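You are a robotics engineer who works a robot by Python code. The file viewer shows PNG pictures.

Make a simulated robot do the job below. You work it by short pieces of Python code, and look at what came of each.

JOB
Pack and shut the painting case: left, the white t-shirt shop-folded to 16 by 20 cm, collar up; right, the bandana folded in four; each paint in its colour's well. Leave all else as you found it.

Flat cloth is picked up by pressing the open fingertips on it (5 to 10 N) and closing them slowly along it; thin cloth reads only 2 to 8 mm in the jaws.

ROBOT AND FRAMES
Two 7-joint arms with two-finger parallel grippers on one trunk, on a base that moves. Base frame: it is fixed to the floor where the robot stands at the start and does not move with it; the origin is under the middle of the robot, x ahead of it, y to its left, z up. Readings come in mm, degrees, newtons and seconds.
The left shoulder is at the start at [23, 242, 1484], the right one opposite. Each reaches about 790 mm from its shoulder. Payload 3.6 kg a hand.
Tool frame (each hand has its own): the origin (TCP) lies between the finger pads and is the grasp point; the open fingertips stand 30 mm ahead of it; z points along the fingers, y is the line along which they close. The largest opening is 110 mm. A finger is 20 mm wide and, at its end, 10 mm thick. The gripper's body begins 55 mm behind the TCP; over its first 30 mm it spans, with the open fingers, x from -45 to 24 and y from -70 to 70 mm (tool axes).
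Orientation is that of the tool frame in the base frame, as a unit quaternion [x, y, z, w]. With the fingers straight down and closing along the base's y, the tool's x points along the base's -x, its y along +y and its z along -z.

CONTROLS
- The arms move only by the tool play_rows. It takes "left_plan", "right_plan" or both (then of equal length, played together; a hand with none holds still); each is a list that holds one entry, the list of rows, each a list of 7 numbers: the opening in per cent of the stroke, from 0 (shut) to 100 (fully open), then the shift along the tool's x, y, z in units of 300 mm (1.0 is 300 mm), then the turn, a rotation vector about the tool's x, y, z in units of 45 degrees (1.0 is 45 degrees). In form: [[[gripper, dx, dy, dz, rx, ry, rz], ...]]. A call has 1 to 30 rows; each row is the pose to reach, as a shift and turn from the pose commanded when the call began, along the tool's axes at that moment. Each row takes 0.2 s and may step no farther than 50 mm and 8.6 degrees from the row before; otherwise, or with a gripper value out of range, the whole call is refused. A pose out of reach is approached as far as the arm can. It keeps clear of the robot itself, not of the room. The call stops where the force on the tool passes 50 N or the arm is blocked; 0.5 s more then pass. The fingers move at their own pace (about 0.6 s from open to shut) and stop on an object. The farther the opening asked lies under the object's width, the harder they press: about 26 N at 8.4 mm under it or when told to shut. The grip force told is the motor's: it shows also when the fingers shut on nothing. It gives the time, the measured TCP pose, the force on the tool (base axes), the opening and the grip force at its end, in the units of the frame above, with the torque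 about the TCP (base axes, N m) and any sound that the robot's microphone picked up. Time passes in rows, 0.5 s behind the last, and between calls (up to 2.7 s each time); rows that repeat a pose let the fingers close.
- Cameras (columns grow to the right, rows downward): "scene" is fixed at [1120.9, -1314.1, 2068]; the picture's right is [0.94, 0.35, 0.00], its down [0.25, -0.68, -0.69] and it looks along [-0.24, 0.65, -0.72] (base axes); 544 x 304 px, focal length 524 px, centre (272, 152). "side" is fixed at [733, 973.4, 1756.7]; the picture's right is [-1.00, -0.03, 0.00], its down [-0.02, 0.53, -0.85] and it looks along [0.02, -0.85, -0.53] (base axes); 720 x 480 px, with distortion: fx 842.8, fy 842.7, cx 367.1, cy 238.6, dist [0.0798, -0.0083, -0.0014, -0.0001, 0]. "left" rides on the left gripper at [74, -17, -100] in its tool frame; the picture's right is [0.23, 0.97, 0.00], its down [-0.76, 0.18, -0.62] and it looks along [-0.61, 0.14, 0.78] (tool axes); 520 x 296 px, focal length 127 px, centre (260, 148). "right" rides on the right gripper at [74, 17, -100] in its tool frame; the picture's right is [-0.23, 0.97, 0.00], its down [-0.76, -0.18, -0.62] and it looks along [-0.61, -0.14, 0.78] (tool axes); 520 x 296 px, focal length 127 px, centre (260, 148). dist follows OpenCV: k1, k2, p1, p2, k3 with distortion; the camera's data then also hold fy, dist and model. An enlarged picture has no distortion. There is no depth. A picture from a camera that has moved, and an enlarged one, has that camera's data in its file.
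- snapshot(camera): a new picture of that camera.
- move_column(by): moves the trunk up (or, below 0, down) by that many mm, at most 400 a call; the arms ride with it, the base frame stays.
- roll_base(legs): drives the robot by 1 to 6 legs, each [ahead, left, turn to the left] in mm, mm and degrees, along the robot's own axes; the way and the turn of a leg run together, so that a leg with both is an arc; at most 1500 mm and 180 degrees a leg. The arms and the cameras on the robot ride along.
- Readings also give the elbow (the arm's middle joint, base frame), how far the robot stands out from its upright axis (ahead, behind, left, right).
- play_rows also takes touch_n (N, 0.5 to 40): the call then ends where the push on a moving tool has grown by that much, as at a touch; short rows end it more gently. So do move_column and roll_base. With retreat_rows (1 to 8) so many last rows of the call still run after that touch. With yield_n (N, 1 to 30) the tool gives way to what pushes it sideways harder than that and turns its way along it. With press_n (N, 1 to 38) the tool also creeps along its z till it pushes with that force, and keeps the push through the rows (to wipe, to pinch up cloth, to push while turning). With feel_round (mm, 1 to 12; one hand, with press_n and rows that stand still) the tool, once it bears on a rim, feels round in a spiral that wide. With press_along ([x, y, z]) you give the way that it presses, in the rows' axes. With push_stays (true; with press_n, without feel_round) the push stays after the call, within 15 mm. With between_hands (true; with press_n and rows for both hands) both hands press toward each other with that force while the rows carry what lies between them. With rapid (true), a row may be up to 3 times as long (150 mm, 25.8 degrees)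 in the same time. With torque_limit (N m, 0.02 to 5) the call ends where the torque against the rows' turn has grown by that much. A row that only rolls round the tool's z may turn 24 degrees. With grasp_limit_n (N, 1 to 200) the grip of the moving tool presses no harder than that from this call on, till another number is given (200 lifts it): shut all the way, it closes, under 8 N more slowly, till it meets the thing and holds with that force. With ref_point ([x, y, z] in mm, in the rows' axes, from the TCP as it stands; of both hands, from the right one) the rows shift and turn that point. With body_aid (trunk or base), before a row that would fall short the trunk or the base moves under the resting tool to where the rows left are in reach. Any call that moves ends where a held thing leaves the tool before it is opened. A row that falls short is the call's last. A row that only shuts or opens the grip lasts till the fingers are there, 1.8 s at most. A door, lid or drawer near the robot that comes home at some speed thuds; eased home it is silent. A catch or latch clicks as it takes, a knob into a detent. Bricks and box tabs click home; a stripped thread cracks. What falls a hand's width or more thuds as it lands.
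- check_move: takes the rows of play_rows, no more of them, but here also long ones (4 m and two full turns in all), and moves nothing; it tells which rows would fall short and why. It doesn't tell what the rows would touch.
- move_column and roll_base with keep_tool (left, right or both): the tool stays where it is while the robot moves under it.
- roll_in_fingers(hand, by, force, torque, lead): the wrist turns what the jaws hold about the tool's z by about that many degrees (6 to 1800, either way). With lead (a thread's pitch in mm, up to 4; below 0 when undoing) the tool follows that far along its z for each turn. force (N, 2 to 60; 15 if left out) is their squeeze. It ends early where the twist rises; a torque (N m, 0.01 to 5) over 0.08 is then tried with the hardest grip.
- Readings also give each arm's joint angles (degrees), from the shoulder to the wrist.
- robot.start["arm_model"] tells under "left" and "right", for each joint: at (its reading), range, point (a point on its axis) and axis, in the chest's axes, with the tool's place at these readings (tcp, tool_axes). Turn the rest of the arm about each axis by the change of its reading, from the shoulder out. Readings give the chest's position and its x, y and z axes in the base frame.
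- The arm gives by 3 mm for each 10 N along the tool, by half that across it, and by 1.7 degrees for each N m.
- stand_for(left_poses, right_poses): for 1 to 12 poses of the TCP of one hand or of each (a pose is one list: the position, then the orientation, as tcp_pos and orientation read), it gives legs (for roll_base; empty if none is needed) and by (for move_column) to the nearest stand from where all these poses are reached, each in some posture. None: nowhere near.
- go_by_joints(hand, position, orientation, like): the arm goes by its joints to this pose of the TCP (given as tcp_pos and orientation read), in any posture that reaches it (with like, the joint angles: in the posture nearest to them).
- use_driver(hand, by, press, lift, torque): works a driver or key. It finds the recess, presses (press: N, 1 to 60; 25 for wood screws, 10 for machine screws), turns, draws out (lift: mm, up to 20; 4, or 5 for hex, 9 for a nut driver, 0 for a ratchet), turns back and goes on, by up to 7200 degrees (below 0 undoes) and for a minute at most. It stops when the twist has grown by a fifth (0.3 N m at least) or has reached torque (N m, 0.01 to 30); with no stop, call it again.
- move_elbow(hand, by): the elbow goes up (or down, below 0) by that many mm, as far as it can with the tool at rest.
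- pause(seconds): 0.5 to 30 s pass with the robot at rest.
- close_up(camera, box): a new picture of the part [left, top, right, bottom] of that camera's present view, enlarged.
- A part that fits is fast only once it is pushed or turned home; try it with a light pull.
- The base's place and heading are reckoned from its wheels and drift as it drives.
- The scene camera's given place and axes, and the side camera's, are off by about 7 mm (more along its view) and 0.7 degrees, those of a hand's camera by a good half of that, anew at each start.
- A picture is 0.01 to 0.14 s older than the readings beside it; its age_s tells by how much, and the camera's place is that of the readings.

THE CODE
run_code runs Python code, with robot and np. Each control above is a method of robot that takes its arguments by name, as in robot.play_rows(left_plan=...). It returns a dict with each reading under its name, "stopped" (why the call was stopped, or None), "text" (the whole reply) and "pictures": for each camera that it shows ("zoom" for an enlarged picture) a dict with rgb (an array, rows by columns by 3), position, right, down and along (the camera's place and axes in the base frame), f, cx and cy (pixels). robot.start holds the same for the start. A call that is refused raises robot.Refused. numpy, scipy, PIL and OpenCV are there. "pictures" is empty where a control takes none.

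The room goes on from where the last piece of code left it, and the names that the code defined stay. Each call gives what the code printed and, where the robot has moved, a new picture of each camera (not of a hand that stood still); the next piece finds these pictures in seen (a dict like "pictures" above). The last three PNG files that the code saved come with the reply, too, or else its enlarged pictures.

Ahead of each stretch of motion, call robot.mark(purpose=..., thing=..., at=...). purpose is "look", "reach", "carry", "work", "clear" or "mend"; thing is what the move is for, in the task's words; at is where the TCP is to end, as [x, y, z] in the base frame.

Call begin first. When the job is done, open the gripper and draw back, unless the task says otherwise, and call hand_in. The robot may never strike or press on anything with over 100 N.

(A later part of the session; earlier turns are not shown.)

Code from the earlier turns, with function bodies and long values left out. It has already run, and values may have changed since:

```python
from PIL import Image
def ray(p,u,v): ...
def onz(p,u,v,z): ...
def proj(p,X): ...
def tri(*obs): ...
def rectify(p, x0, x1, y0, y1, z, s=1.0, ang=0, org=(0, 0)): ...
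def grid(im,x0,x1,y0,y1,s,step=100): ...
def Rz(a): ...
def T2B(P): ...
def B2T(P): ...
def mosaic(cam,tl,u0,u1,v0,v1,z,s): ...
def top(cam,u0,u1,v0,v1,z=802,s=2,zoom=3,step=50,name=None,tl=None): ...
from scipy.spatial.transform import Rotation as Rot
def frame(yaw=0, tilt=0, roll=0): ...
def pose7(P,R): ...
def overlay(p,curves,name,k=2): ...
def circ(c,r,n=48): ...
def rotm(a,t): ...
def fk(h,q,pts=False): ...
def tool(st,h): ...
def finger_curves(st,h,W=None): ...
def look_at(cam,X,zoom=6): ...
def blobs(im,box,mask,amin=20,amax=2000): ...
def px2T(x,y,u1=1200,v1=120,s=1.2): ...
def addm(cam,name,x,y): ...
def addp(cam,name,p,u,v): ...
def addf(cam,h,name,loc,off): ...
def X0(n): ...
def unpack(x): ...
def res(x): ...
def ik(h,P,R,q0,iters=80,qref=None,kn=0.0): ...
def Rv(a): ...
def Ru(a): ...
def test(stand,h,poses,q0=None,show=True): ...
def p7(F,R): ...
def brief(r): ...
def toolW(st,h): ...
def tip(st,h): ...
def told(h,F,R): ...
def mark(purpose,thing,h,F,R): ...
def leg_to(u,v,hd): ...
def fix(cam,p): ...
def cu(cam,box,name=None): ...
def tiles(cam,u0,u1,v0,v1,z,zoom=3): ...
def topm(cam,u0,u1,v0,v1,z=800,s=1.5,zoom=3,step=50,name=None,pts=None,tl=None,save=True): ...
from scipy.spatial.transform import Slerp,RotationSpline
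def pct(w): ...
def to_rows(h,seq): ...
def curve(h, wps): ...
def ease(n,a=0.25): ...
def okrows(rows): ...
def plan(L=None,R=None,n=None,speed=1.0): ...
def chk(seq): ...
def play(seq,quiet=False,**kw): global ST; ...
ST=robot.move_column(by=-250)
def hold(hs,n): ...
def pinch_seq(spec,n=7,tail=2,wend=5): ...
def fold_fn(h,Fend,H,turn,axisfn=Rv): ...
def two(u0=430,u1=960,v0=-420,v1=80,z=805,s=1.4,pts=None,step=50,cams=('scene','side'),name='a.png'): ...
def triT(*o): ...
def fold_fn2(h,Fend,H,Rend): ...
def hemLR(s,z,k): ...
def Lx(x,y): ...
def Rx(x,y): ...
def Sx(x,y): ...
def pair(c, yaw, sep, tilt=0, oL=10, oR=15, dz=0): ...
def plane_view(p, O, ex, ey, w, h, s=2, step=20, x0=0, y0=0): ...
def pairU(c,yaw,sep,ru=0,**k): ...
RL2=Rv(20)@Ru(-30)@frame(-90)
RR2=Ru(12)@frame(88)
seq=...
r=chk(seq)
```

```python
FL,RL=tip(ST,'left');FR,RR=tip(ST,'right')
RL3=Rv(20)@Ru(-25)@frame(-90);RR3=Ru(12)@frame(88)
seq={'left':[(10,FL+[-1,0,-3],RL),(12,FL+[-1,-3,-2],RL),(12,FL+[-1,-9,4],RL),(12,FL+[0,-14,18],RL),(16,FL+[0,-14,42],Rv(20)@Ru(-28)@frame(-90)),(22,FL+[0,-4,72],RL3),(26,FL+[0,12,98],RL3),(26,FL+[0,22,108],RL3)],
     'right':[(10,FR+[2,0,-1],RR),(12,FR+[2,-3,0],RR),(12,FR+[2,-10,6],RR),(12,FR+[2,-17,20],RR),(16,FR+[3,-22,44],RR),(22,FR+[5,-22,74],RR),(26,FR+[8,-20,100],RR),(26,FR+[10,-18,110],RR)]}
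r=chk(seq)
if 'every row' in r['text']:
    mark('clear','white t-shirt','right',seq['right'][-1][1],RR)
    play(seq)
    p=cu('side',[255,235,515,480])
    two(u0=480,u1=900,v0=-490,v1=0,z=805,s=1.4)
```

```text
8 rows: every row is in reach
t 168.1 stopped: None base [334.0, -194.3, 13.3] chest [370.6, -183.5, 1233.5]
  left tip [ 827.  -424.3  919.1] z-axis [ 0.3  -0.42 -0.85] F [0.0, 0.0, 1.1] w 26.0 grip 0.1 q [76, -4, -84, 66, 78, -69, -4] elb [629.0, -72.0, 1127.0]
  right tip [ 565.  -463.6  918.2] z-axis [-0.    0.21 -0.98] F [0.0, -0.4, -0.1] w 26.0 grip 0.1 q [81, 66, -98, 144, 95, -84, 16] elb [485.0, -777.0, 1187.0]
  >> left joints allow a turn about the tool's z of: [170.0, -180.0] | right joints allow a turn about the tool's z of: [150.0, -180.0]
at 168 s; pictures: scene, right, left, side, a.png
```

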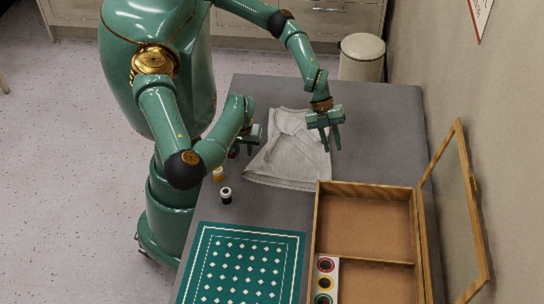

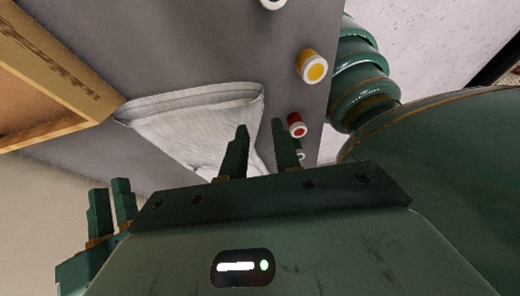

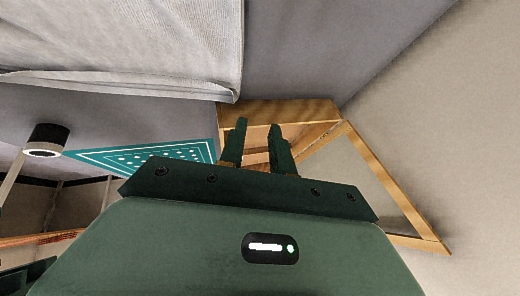

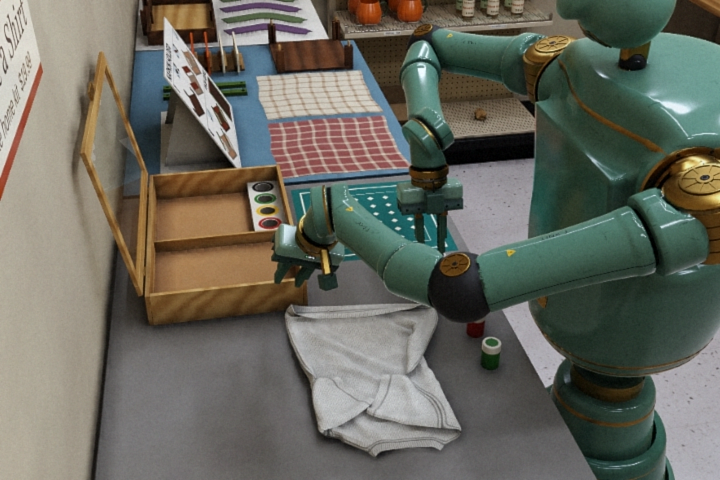

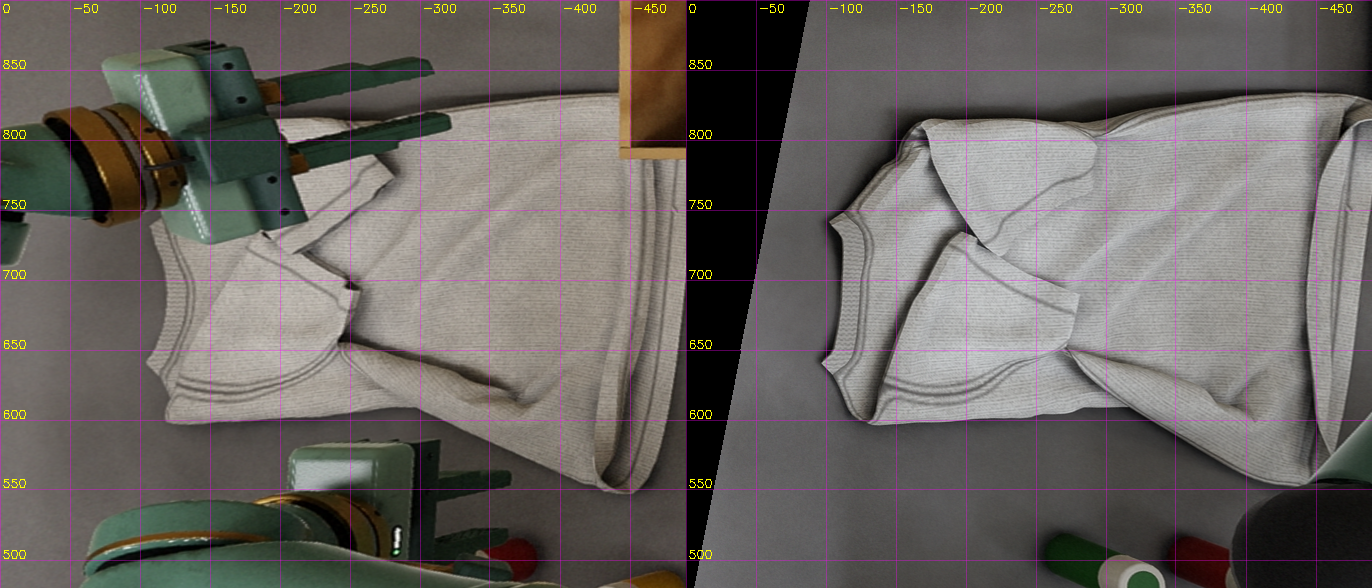

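```python
p=cu('scene',[235,140,335,196]); p=cu('side',[275,275,445,365]); p=cu('right',[100,60,290,170])
```

```text
at 168 s; pictures: 582_zoom.png, 583_zoom.png, 584_zoom.png
```

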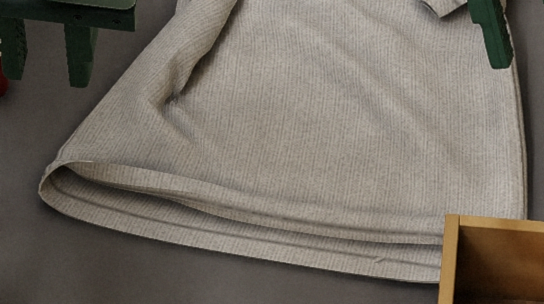

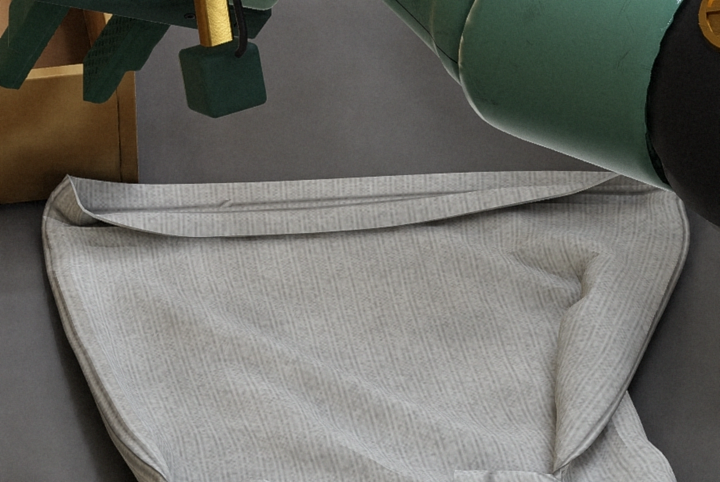

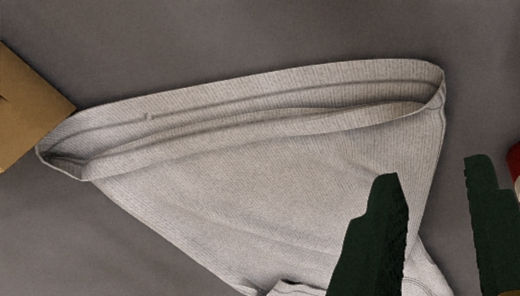

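```python
RLa=frame(0,8);RRa=frame(-20,15)
seq=plan(L=[(26,[760,-300,925],frame(-45,10)),(26,[678,-183,872],RLa)],R=[(26,[566,-445,905],frame(35,10)),(26,[566,-422,868],RRa)])
r=chk(seq)
if 'every row' in r['text']:
    mark('reach','white t-shirt','right',[566,-422,868],RRa)
    play(seq)
    a=topm('right',500,700,-520,-330,805,2.6,zoom=2,step=20,save=False)[2]
    b=topm('left',580,830,-300,-90,812,2.08,zoom=2,step=20,save=False)[2]
    Image.fromarray(np.hstack([b,a[:b.shape[0]]])).save('a.png')
```

```text
17 rows: right hand would fall short: row 3, 4, 5, 6, 7, 8, 9, 10, 11, 12, 13, 14, 15, 16 (row 3: joint 4 at its end (1 is at the shoulder); short by 3.0 mm and 6.0 degrees; another posture of the arm reaches the last pose; with body_aid the robot looks for a place from which the rows are in reach)
at 168 s; pictures: scene, side
```

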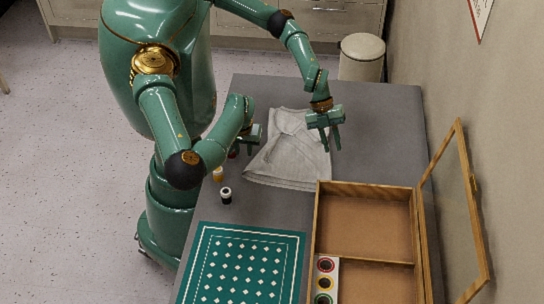

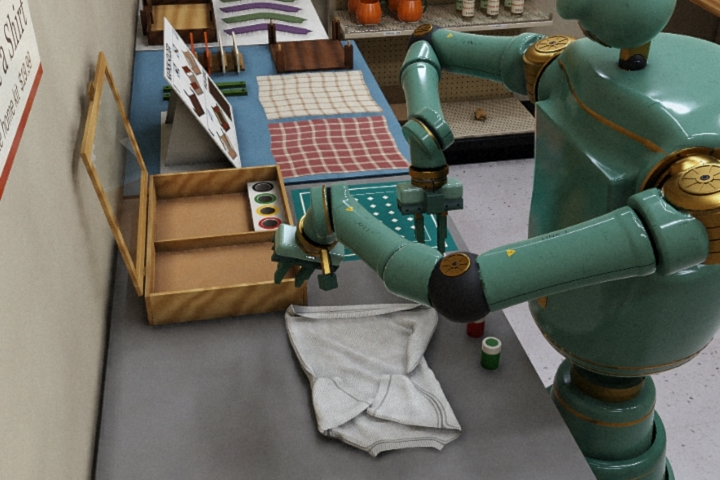

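```python
RLa=frame(0,8);RRa=Rv(2)@Ru(6)@frame(80)
seq=plan(L=[(26,[760,-300,925],frame(-45,10)),(26,[678,-183,872],RLa)],R=[(44,[558,-434,862],RRa)])
r=chk(seq)
if 'every row' in r['text']:
    mark('reach','white t-shirt','right',[558,-434,862],RRa)
    play(seq)
    a=topm('right',500,700,-520,-330,805,2.6,zoom=2,step=20,save=False)[2]
    b=topm('left',580,830,-300,-90,812,2.08,zoom=2,step=20,save=False)[2]
    Image.fromarray(np.hstack([b,a[:b.shape[0]]])).save('a.png')
```

```text
15 rows: every row is in reach
t 171.6 stopped: None base [334.0, -194.3, 13.3] chest [370.9, -183.3, 1232.7]
  left tip [ 677.2 -183.   871.5] z-axis [ 0.14  0.   -0.99] F [0.2, -0.2, 0.6] w 26.0 grip 0.0 q [82, 28, -101, 115, 91, -96, 121] elb [617.0, 98.0, 1152.0]
  right tip [ 558.  -433.7  862.1] z-axis [ 0.04  0.11 -0.99] F [0.1, -0.3, 0.0] w 42.0 grip 0.0 q [75, 52, -105, 140, 81, -89, 39] elb [535.0, -734.0, 1147.0]
  >> left joints allow a turn about the tool's z of: [290.0, -50.0] | right joints allow a turn about the tool's z of: [130.0, -210.0]
at 172 s; pictures: scene, right, left, side, a.png
```

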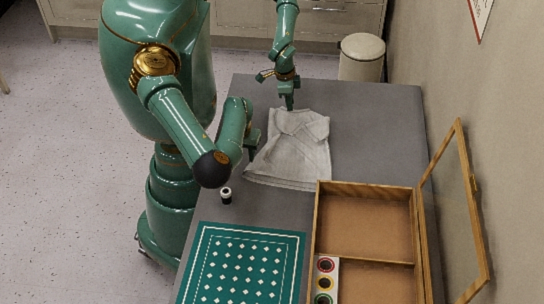

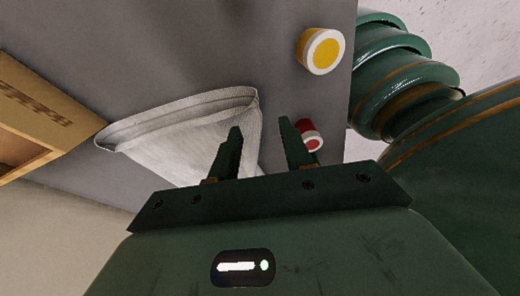

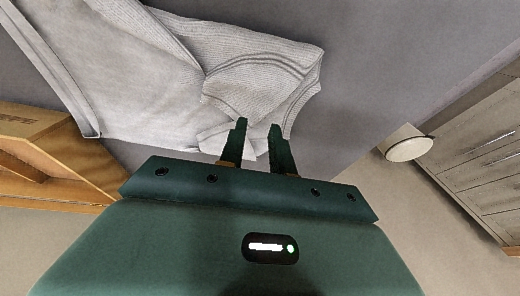

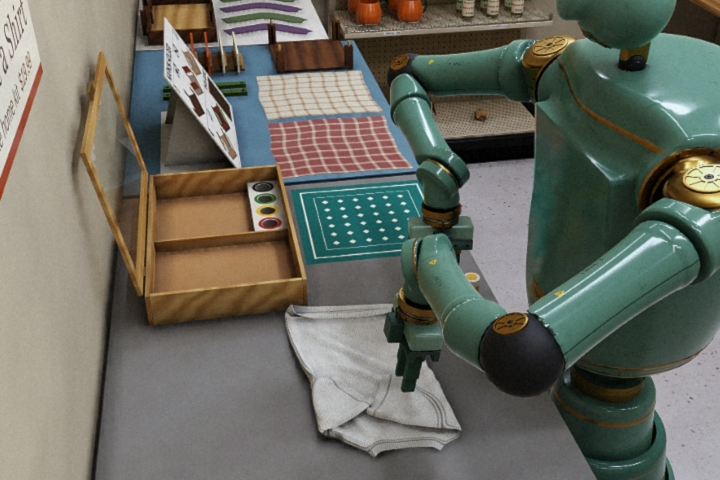

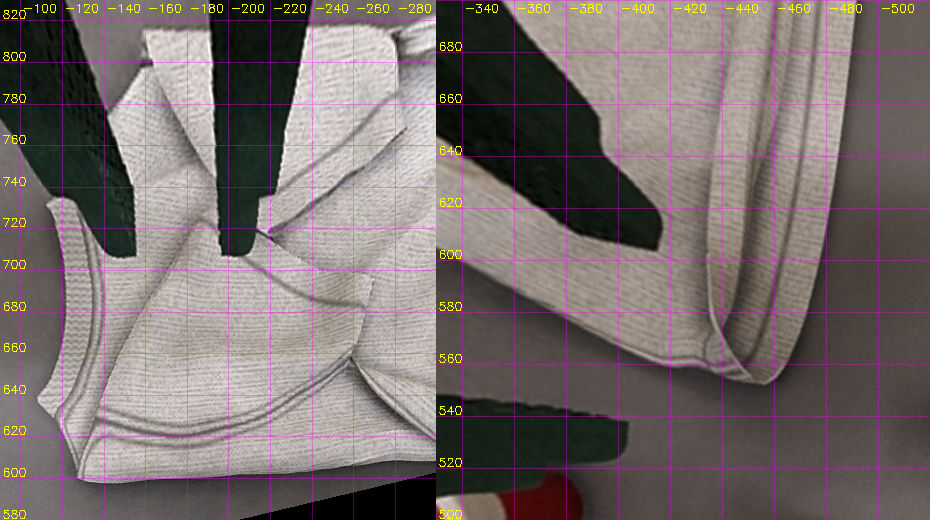

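```python
RLa=frame(0,4);RRa=Rv(2)@Ru(4)@frame(78)
seq=plan(L=[(26,[680,-183,812],RLa)],R=[(42,[561,-438,809],RRa)],n=5)
r=chk(seq)
if 'every row' in r['text']:
    mark('reach','white t-shirt','right',[561,-438,801],RRa)
    play(seq,quiet=True)
    play(hold(['left','right'],5),press_n=5)
    d=np.array([np.cos(np.radians(-12)),np.sin(np.radians(-12)),0])
    mark('work','white t-shirt','right',[579,-442,801],RRa)
    play(pinch_seq({'left':[0,-1,0],'right':d},n=6,tail=1),press_n=5)
    cu('right',[170,60,340,180]);cu('left',[170,60,340,180])
```

```text
5 rows: every row is in reach
t 174.5 stopped: None base [334.0, -194.3, 13.3] chest [370.7, -183.3, 1232.7]
  left tip [ 681.3 -183.1  804.5] z-axis [ 0.07 -0.   -1.  ] F [-0.1, 0.1, 1.1] w 26.0 grip 0.1 q [73, 26, -101, 104, 86, -89, 111] elb [607.0, 89.0, 1111.0]
  right tip [ 561.1 -437.9  801.6] z-axis [ 0.04  0.07 -1.  ] F [0.0, -0.3, 0.7] w 42.0 grip 0.1 q [68, 49, -108, 131, 71, -85, 38] elb [532.0, -722.0, 1115.0]
  >> left joints allow a turn about the tool's z of: [280.0, -60.0] | right joints allow a turn about the tool's z of: [140.0, -220.0]
t 176.2 stopped: None base [334.0, -194.3, 13.3] chest [370.2, -183.1, 1232.7]
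  left tip [ 681.2 -193.2  803.5] z-axis [ 0.07 -0.   -1.  ] F [0.1, 1.5, 4.2] w 3.7 grip 10.0 q [73, 24, -102, 103, 86, -90, 112] elb [609.0, 78.0, 1109.0]
  right tip [ 578.9 -440.8  800.8] z-axis [ 0.04  0.07 -1.  ] F [-1.1, -1.4, 7.0] w 2.4 grip 23.8 q [69, 49, -106, 128, 73, -83, 34] elb [534.0, -721.0, 1119.0]
  >> left joints allow a turn about the tool's z of: [280.0, -60.0] | right joints allow a turn about the tool's z of: [140.0, -220.0]
at 176 s; pictures: scene, right, left, side, 598_zoom.png, 599_zoom.png
```

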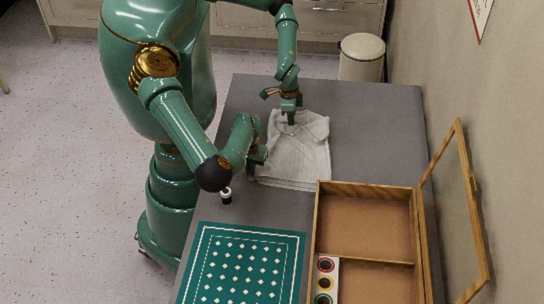

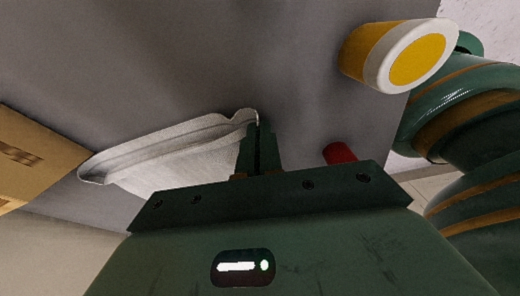

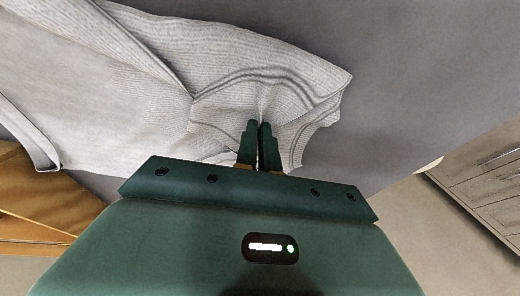

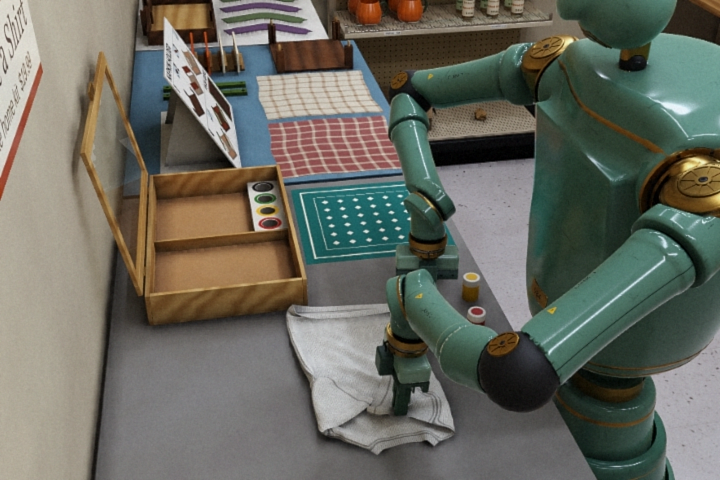

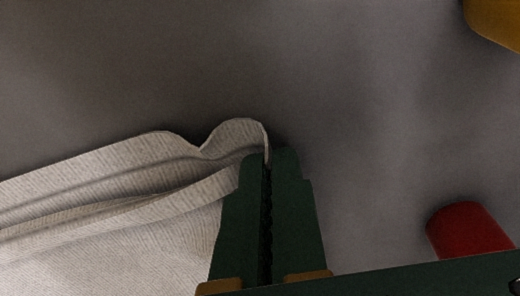

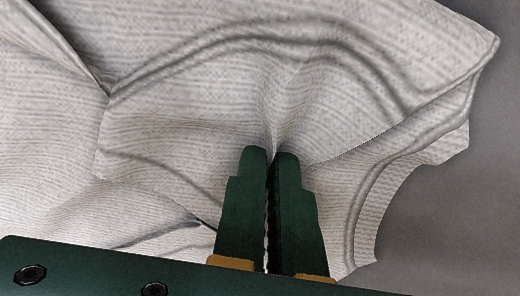

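```python
fr=fold_fn2('right',[650,-461,824],34,Rv(-4)@Ru(4)@frame(88))
fl=fold_fn2('left',[696,-195,821],4,frame(0,2))
ss=ease(8,.2);seq={'left':[fl(s) for s in ss],'right':[fr(s) for s in ss]}
r=chk(seq)
if 'every row' in r['text']:
    mark('work','white t-shirt','right',[650,-461,824],Rv(-4)@Ru(4)@frame(88))
    play(seq)
    two(u0=520,u1=880,v0=-510,v1=-60,z=808,s=1.5,step=20)
    cu('right',[60,40,340,200]);cu('left',[100,0,380,160])
```

```text
8 rows: every row is in reach
t 178.4 stopped: None base [334.0, -194.3, 13.3] chest [370.8, -183.2, 1232.7]
  left tip [ 696.3 -195.4  818.9] z-axis [ 0.03 -0.   -1.  ] F [-0.1, -0.2, 0.0] w 3.7 grip 9.5 q [75, 23, -100, 100, 92, -90, 108] elb [616.0, 74.0, 1120.0]
  right tip [ 650.6 -461.3  822. ] z-axis [-0.07  0.06 -1.  ] F [0.1, -0.1, 0.0] w 2.4 grip 24.2 q [76, 48, -102, 114, 95, -83, 6] elb [552.0, -717.0, 1145.0]
  >> left joints allow a turn about the tool's z of: [280.0, -60.0] | right joints allow a turn about the tool's z of: [160.0, -170.0]
at 178 s; pictures: scene, right, left, side, a.png
```

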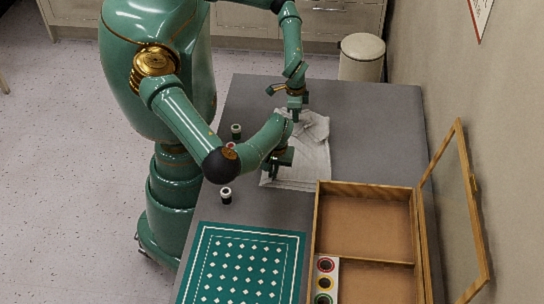

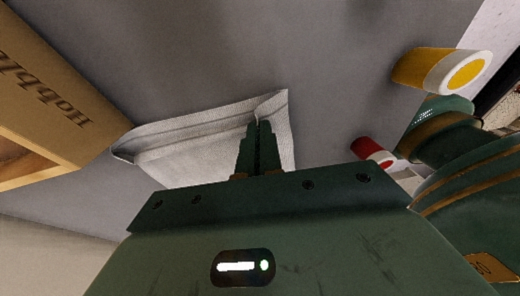

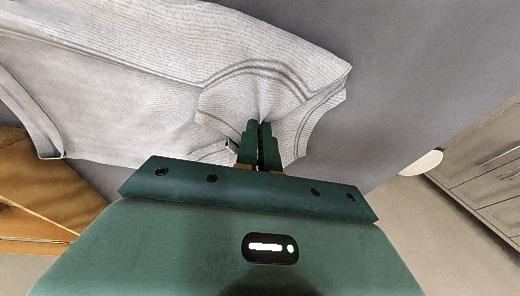

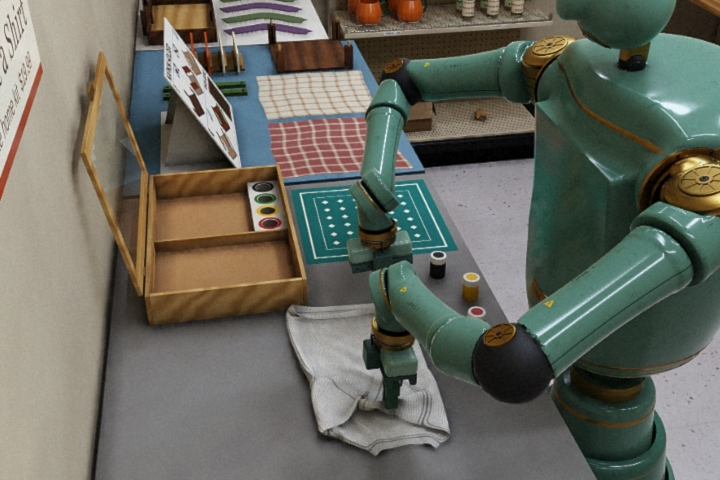

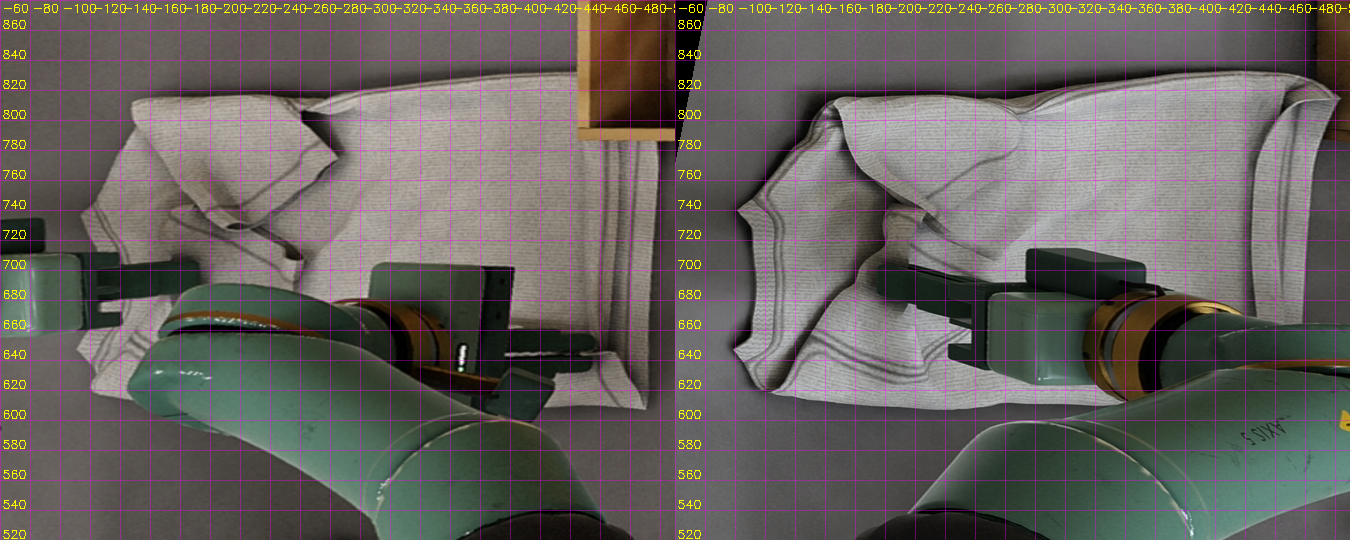

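```python
FL,RL=tip(ST,'left');FR,RR=tip(ST,'right')
RR1=Rv(-8)@Ru(4)@frame(88)
rel={'left':[(0,[697,-195,816],RL),(12,[697,-194,815],RL),(20,[697,-192,817],RL),(22,[698,-192,829],RL),(24,[702,-193,848],frame(4,2))],
     'right':[(0,[657,-461,816],Rv(-6)@Ru(4)@frame(88)),(10,[661,-461,815],RR1),(16,[666,-461,817],RR1),(20,[676,-461,828],RR1),(26,[692,-461,848],Rv(-6)@Ru(4)@frame(88))]}
rel={h:[(w,np.array(F,float),R) for w,F,R in q] for h,q in rel.items()}
def lin(a,b,n,up=0):
    sl=Slerp([0,1],Rot.from_matrix([a[2],b[2]]));x=(np.arange(n)+.5)/n;v=np.minimum(1,(1-x)/.45+.12);s=np.cumsum(v)/v.sum()
    return [(a[0]+(b[0]-a[0])*t,np.array(a[1],float)*(1-t)+np.array(b[1],float)*t+[0,0,up*np.sin(np.pi*t)],sl(min(1,t)).as_matrix()) for t in s]
seq={'left':rel['left']+lin(rel['left'][-1],(36,[735,-205,876],frame(30,2)),6,6),'right':rel['right']+lin(rel['right'][-1],(42,[822,-455,872],Rv(0)@Ru(4)@frame(90)),6,14)}
r=chk(seq)
if 'every row' in r['text']:
    mark('reach','white t-shirt','right',[822,-455,872],RR)
    play(seq)
    a=topm('right',640,870,-520,-330,806,2.6,zoom=2,step=20,save=False)[2]
    b=topm('left',600,830,-310,-90,815,2.6,zoom=2,step=20,save=False)[2]
    Image.fromarray(np.hstack([b,a[:b.shape[0]]])).save('b.png')
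    two(u0=560,u1=880,v0=-510,v1=-60,z=808,s=1.5,step=20)
```

```text
11 rows: every row is in reach
t 181.2 stopped: None base [334.0, -194.3, 13.3] chest [370.8, -183.3, 1233.6]
  left tip [ 735.1 -205.   875.7] z-axis [ 0.03  0.02 -1.  ] F [-0.1, -0.3, 0.1] w 36.3 grip 0.0 q [84, 20, -99, 95, 103, -94, 136] elb [634.0, 58.0, 1164.0]
  right tip [ 821.9 -455.6  871.5] z-axis [ 0.    0.07 -1.  ] F [-0.2, -0.3, 0.2] w 42.0 grip 0.0 q [83, 33, -94, 79, 110, -87, -18] elb [606.0, -651.0, 1166.0]
  >> left joints allow a turn about the tool's z of: [310.0, -40.0] | right joints allow a turn about the tool's z of: [210.0, -160.0]
at 181 s; pictures: scene, right, left, side, b.png, a.png
```

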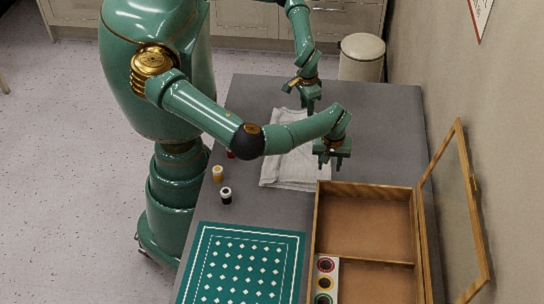

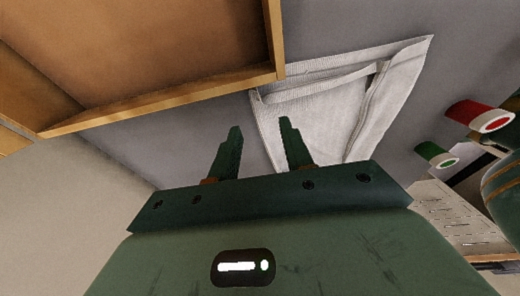

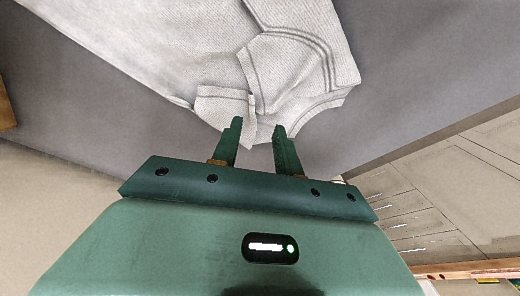

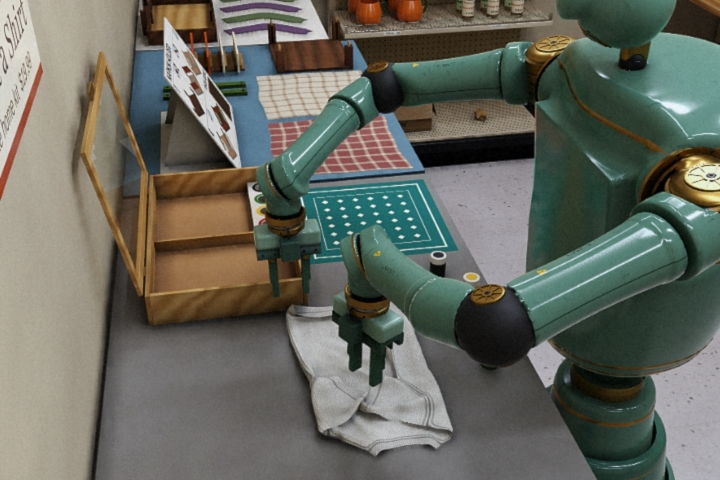

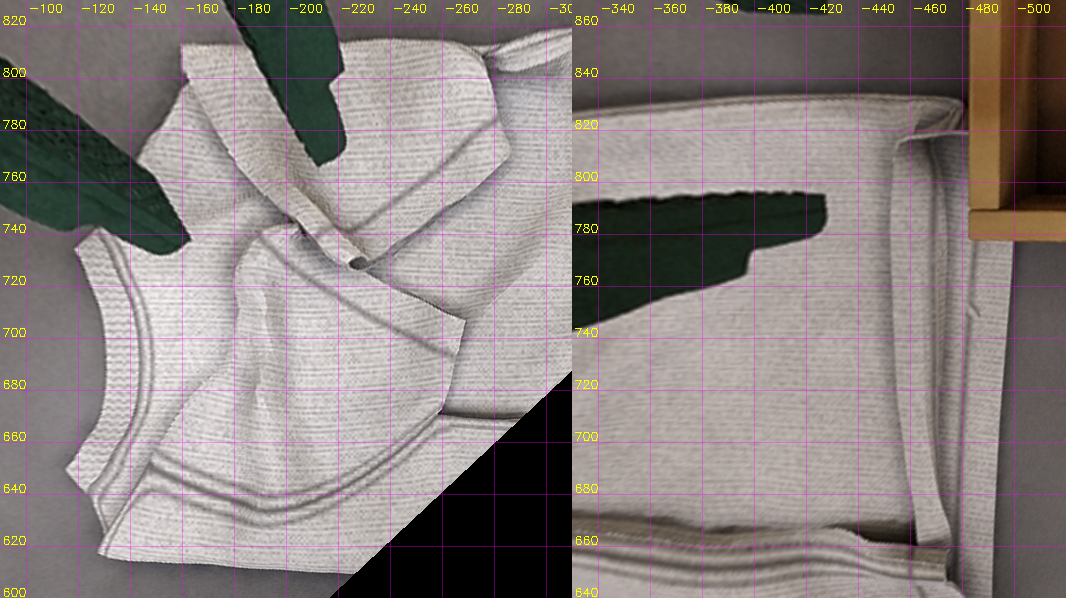

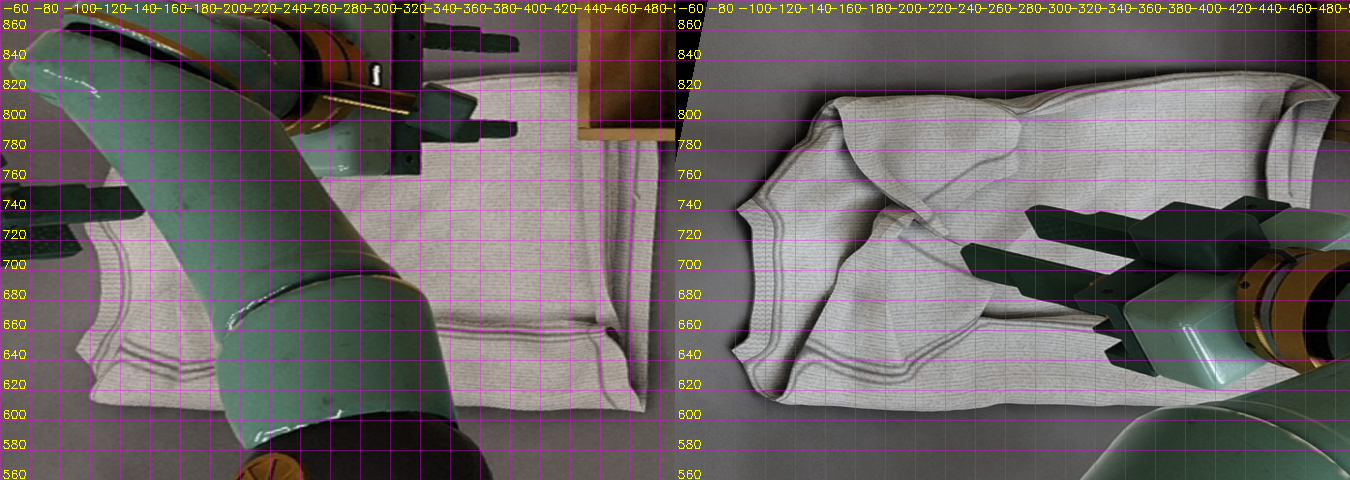

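```python
pl=cu('left',[180,50,320,160]);ps=cu('side',[300,350,420,450])
```

```text
at 181 s; pictures: 627_zoom.png, 628_zoom.png
```

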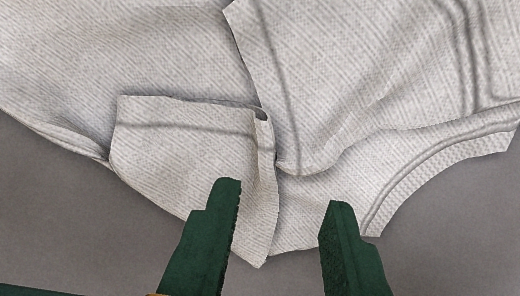

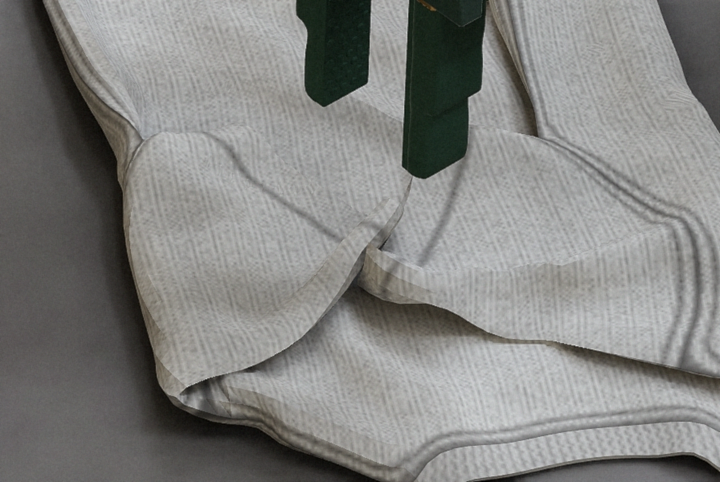

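```python
pl_=fix('left',pl);ps_=fix('side',ps)
print('far tip',triT((pl_,256,112),(ps_,408,180)))
print('far shoulder',triT((pl_,259,268),(ps_,178,398)))
print('near sleeve tip',triT((pl_,278,165),(ps_,367,255)))
print('far armpit',triT((pl_,108,161),(ps_,140,143)))
print('far neck',triT((pl_,378,236),(ps_,412,486)))
```

```text
far tip (array([ 723.8, -231.7,  826.5]), [2.3, 2.3])
far shoulder (array([ 811.7, -159. ,  813.9]), [0.5, 0.5])
near sleeve tip (array([ 741.2, -204.4,  820.2]), [0.1, 0.1])
far armpit (array([ 806. , -275.4,  818.2]), [0.0, 0.0])
far neck (array([ 740.9, -113.8,  805.5]), [3.6, 3.6])
at 181 s; pictures: none, as the robot has not moved
```

```python
RLa=frame(15,0);RRa=Rv(-1)@Ru(2)@frame(90)
seq=plan(L=[(26,[768,-222,850],frame(18,0)),(26,[772,-225,812],RLa)],R=[(42,[826,-459,845],RRa),(42,[826,-460,809],RRa)],n=6)
r=chk(seq)
if 'every row' in r['text']:
    mark('reach','white t-shirt','right',[826,-460,801],RRa)
    play(seq,quiet=True)
    play(hold(['left','right'],5),press_n=5)
    mark('work','white t-shirt','right',[808,-460,801],RRa)
    play(pinch_seq({'left':[0,0,0],'right':[-1,0,0]},n=6,tail=1),press_n=5)
    cu('right',[170,60,340,180]);cu('left',[170,60,340,180])
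```

```text
6 rows: every row is in reach
t 184.3 stopped: None base [334.0, -194.3, 13.3] chest [370.3, -183.3, 1233.7]
  left tip [ 771.8 -225.4  804.1] z-axis [-0.  0. -1.] F [-0.2, 0.1, 1.9] w 25.1 grip 0.3 q [74, 12, -96, 73, 98, -88, 106] elb [626.0, 11.0, 1113.0]
  right tip [ 825.6 -459.4  801.7] z-axis [-0.02  0.04 -1.  ] F [0.8, -0.2, 3.6] w 42.0 grip 0.1 q [76, 27, -95, 67, 104, -83, -25] elb [609.0, -622.0, 1128.0]
  >> left joints allow a turn about the tool's z of: [270.0, -70.0] | right joints allow a turn about the tool's z of: [200.0, -150.0]
t 185.9 stopped: None base [334.0, -194.3, 13.3] chest [370.2, -183.1, 1233.6]
  left tip [ 771.6 -225.4  803.6] z-axis [ 0.  0. -1.] F [0.3, 0.5, 4.6] w 4.2 grip 6.0 q [74, 12, -96, 73, 98, -88, 106] elb [626.0, 11.0, 1113.0]
  right tip [ 808.6 -459.2  802.2] z-axis [-0.02  0.04 -1.  ] F [1.5, 0.5, 5.4] w 3.3 grip 23.8 q [76, 30, -95, 73, 103, -82, -21] elb [603.0, -637.0, 1130.0]
  >> left joints allow a turn about the tool's z of: [270.0, -70.0] | right joints allow a turn about the tool's z of: [210.0, -150.0]
at 186 s; pictures: scene, right, left, side, 633_zoom.png, 634_zoom.png
```

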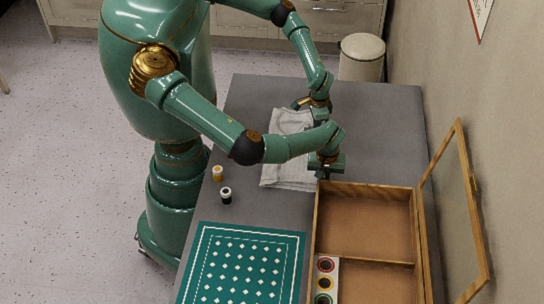

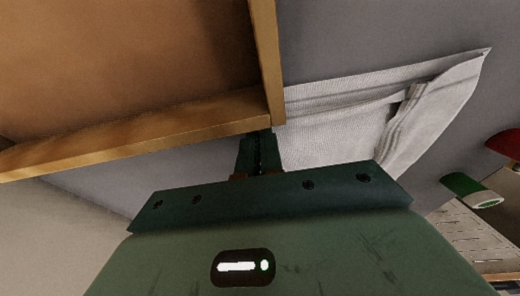

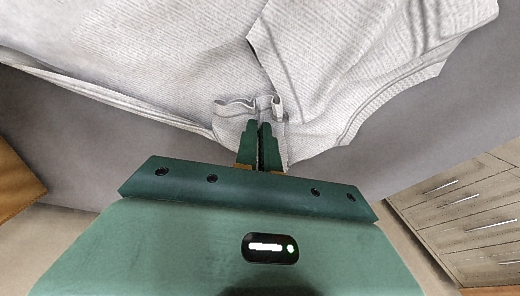

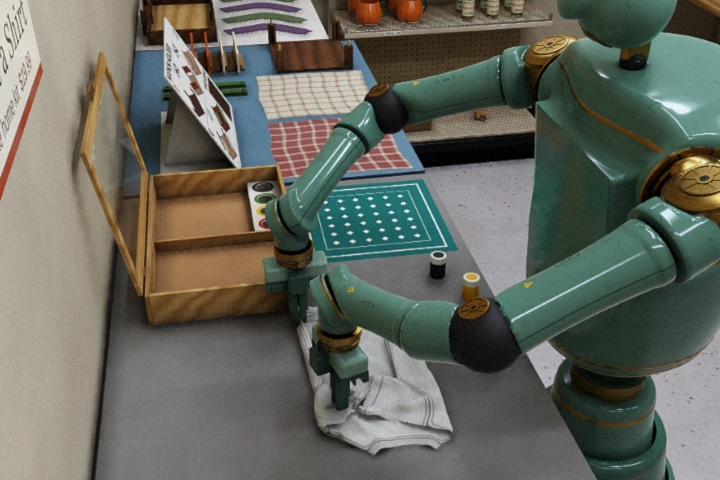

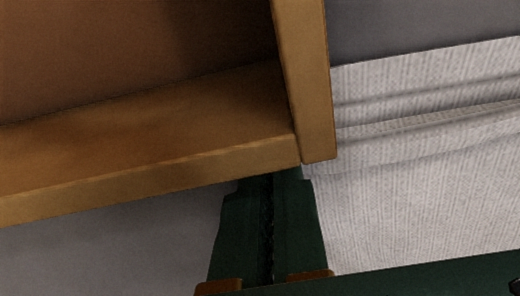

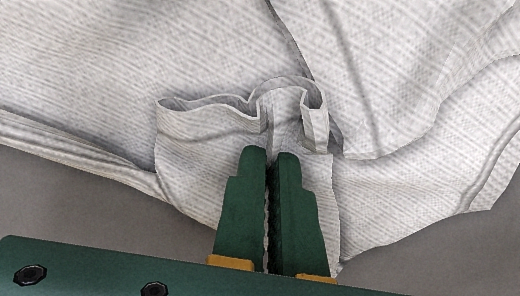

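```python
fr=fold_fn2('right',[724,-459,824],34,Rv(4)@Ru(4)@frame(90))
fl=fold_fn2('left',[694,-222,838],22,frame(8,0))
ss=ease(9,.2);seq={'left':[fl(s) for s in ss],'right':[fr(s) for s in ss]}
r=chk(seq)
if 'every row' in r['text']:
    mark('work','white t-shirt','right',[724,-459,824],Rv(4)@Ru(4)@frame(90))
    play(seq)
    two(u0=560,u1=880,v0=-510,v1=-60,z=808,s=1.5,step=20)
    cu('right',[60,40,340,200]);cu('left',[100,0,380,160])
```

```text
9 rows: every row is in reach
t 188.1 stopped: None base [334.0, -194.3, 13.3] chest [370.7, -183.2, 1233.6]
  left tip [ 694.3 -221.6  836.3] z-axis [-0.   -0.01 -1.  ] F [0.2, 0.0, 0.2] w 4.0 grip 5.6 q [78, 19, -99, 97, 98, -92, 118] elb [626.0, 52.0, 1130.0]
  right tip [ 722.  -459.1  822. ] z-axis [ 0.06  0.07 -1.  ] F [0.0, -0.2, 0.1] w 3.1 grip 22.9 q [76, 44, -98, 105, 90, -80, -2] elb [564.0, -702.0, 1141.0]
  >> left joints allow a turn about the tool's z of: [290.0, -50.0] | right joints allow a turn about the tool's z of: [170.0, -170.0]
at 188 s; pictures: scene, right, left, side, a.png
```

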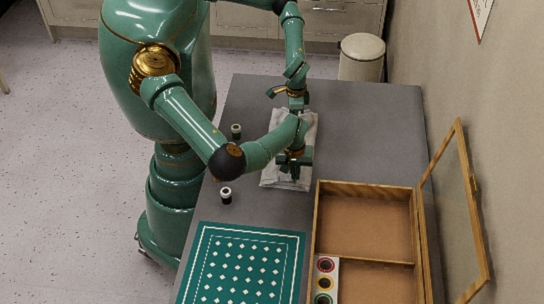

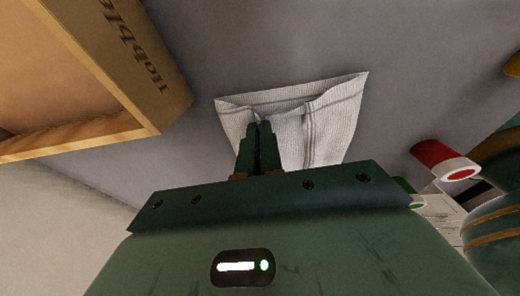

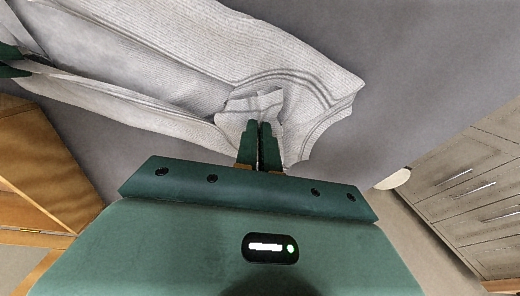

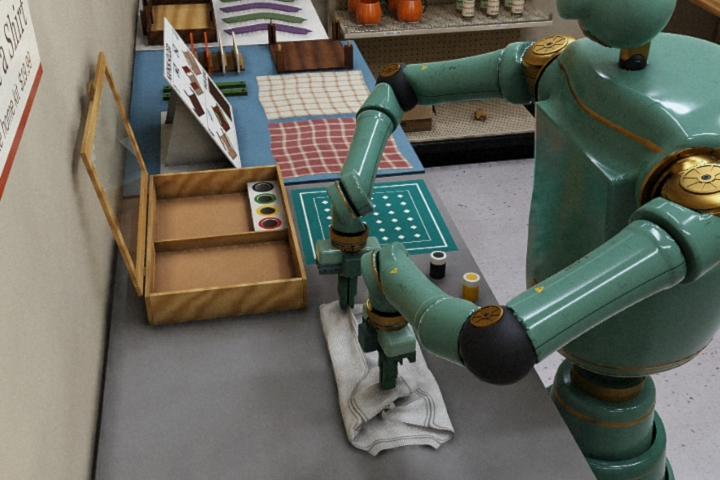

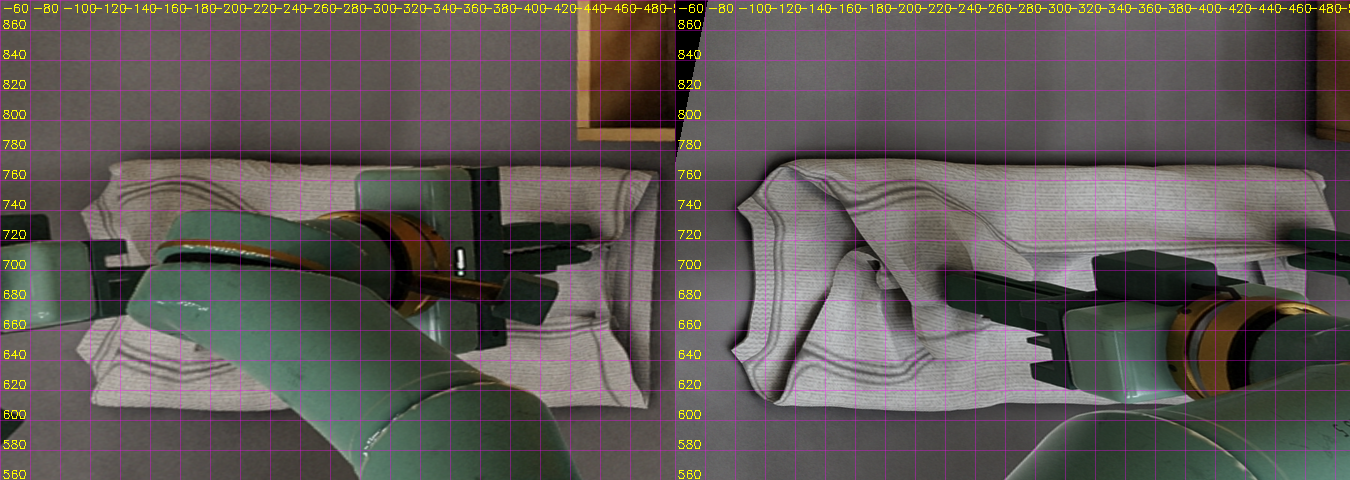

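```python
pl=cu('left',[190,50,370,170]);ps=cu('side',[325,355,465,460]);pr=cu('right',[200,55,380,175])
```

```text
at 188 s; pictures: 647_zoom.png, 648_zoom.png, 649_zoom.png
```

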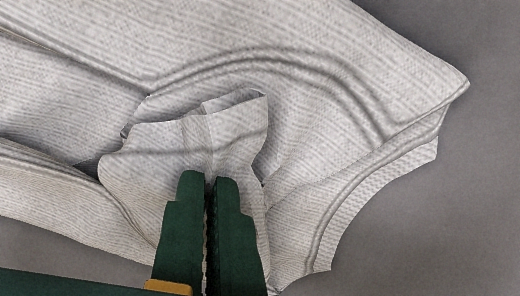

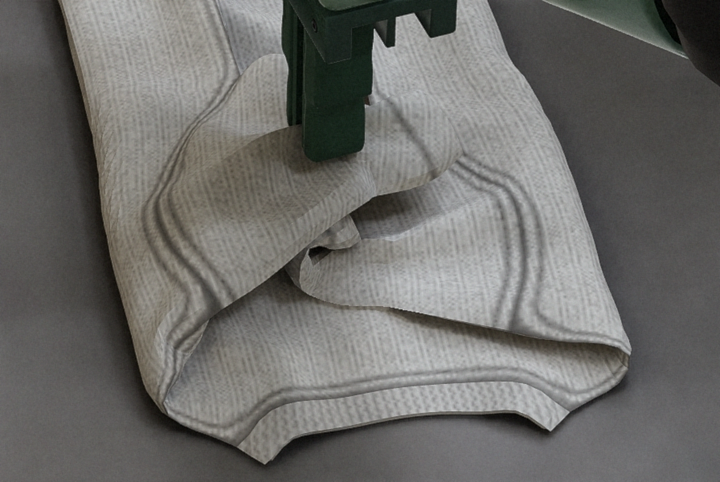

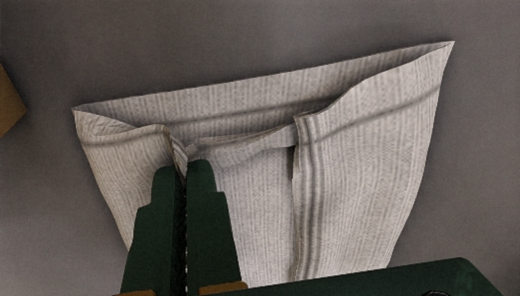

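```python
seq=plan(L=[(0,[716,-222,864],frame(8,0))],n=4)
r=chk(seq)
if 'every row' in r['text']:
    mark('mend','white t-shirt','left',[716,-222,864],frame(8,0))
    play(seq)
    pl=cu('left',[190,50,370,170]);ps=cu('side',[325,345,465,460])
```

```text
4 rows: every row is in reach
t 189.5 stopped: None base [334.0, -194.3, 13.3] chest [370.6, -183.2, 1233.6]
  left tip [ 715.7 -222.2  864.4] z-axis [-0.01  0.   -1.  ] F [-0.1, -0.2, 0.0] w 4.0 grip 6.1 q [81, 18, -98, 95, 103, -95, 116] elb [633.0, 48.0, 1149.0]
  right tip [ 722.5 -459.1  821.9] z-axis [ 0.06  0.07 -1.  ] F [0.2, -0.2, 0.3] w 3.1 grip 23.5 q [76, 44, -98, 104, 90, -80, -2] elb [564.0, -702.0, 1141.0]
  >> left joints allow a turn about the tool's z of: [290.0, -60.0]
at 189 s; pictures: scene, left, side, 652_zoom.png, 653_zoom.png
```

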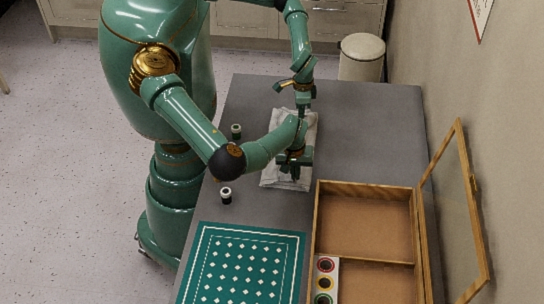

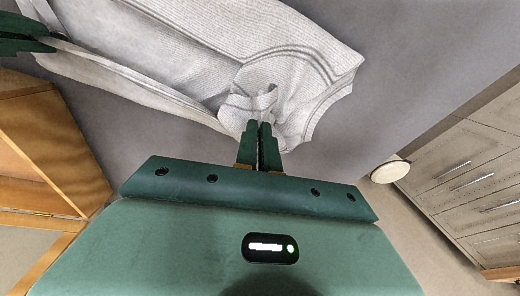

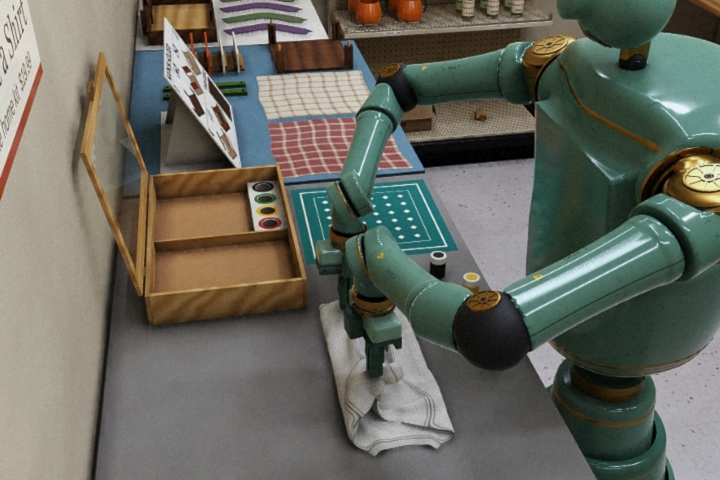

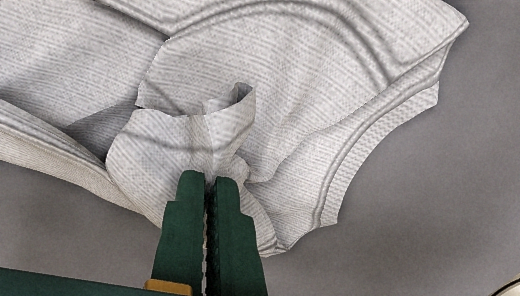

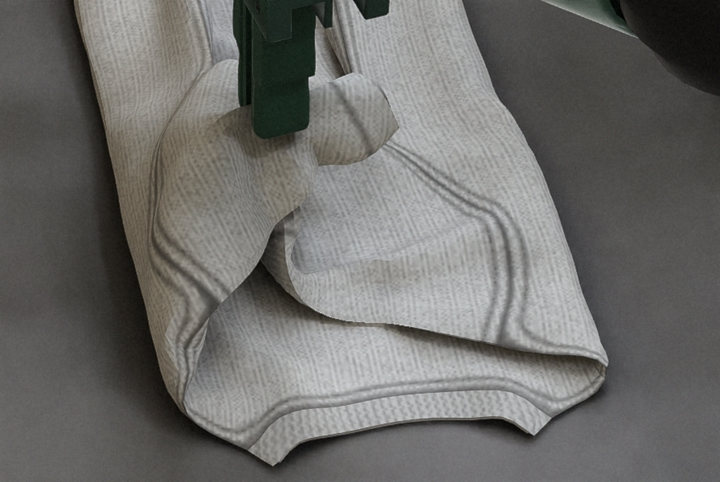

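```python
ps=cu('side',[345,360,425,430]);pl=cu('left',[235,75,315,150]);pq=cu('scene',[265,95,335,150])
```

```text
at 189 s; pictures: 655_zoom.png, 656_zoom.png, 657_zoom.png
```

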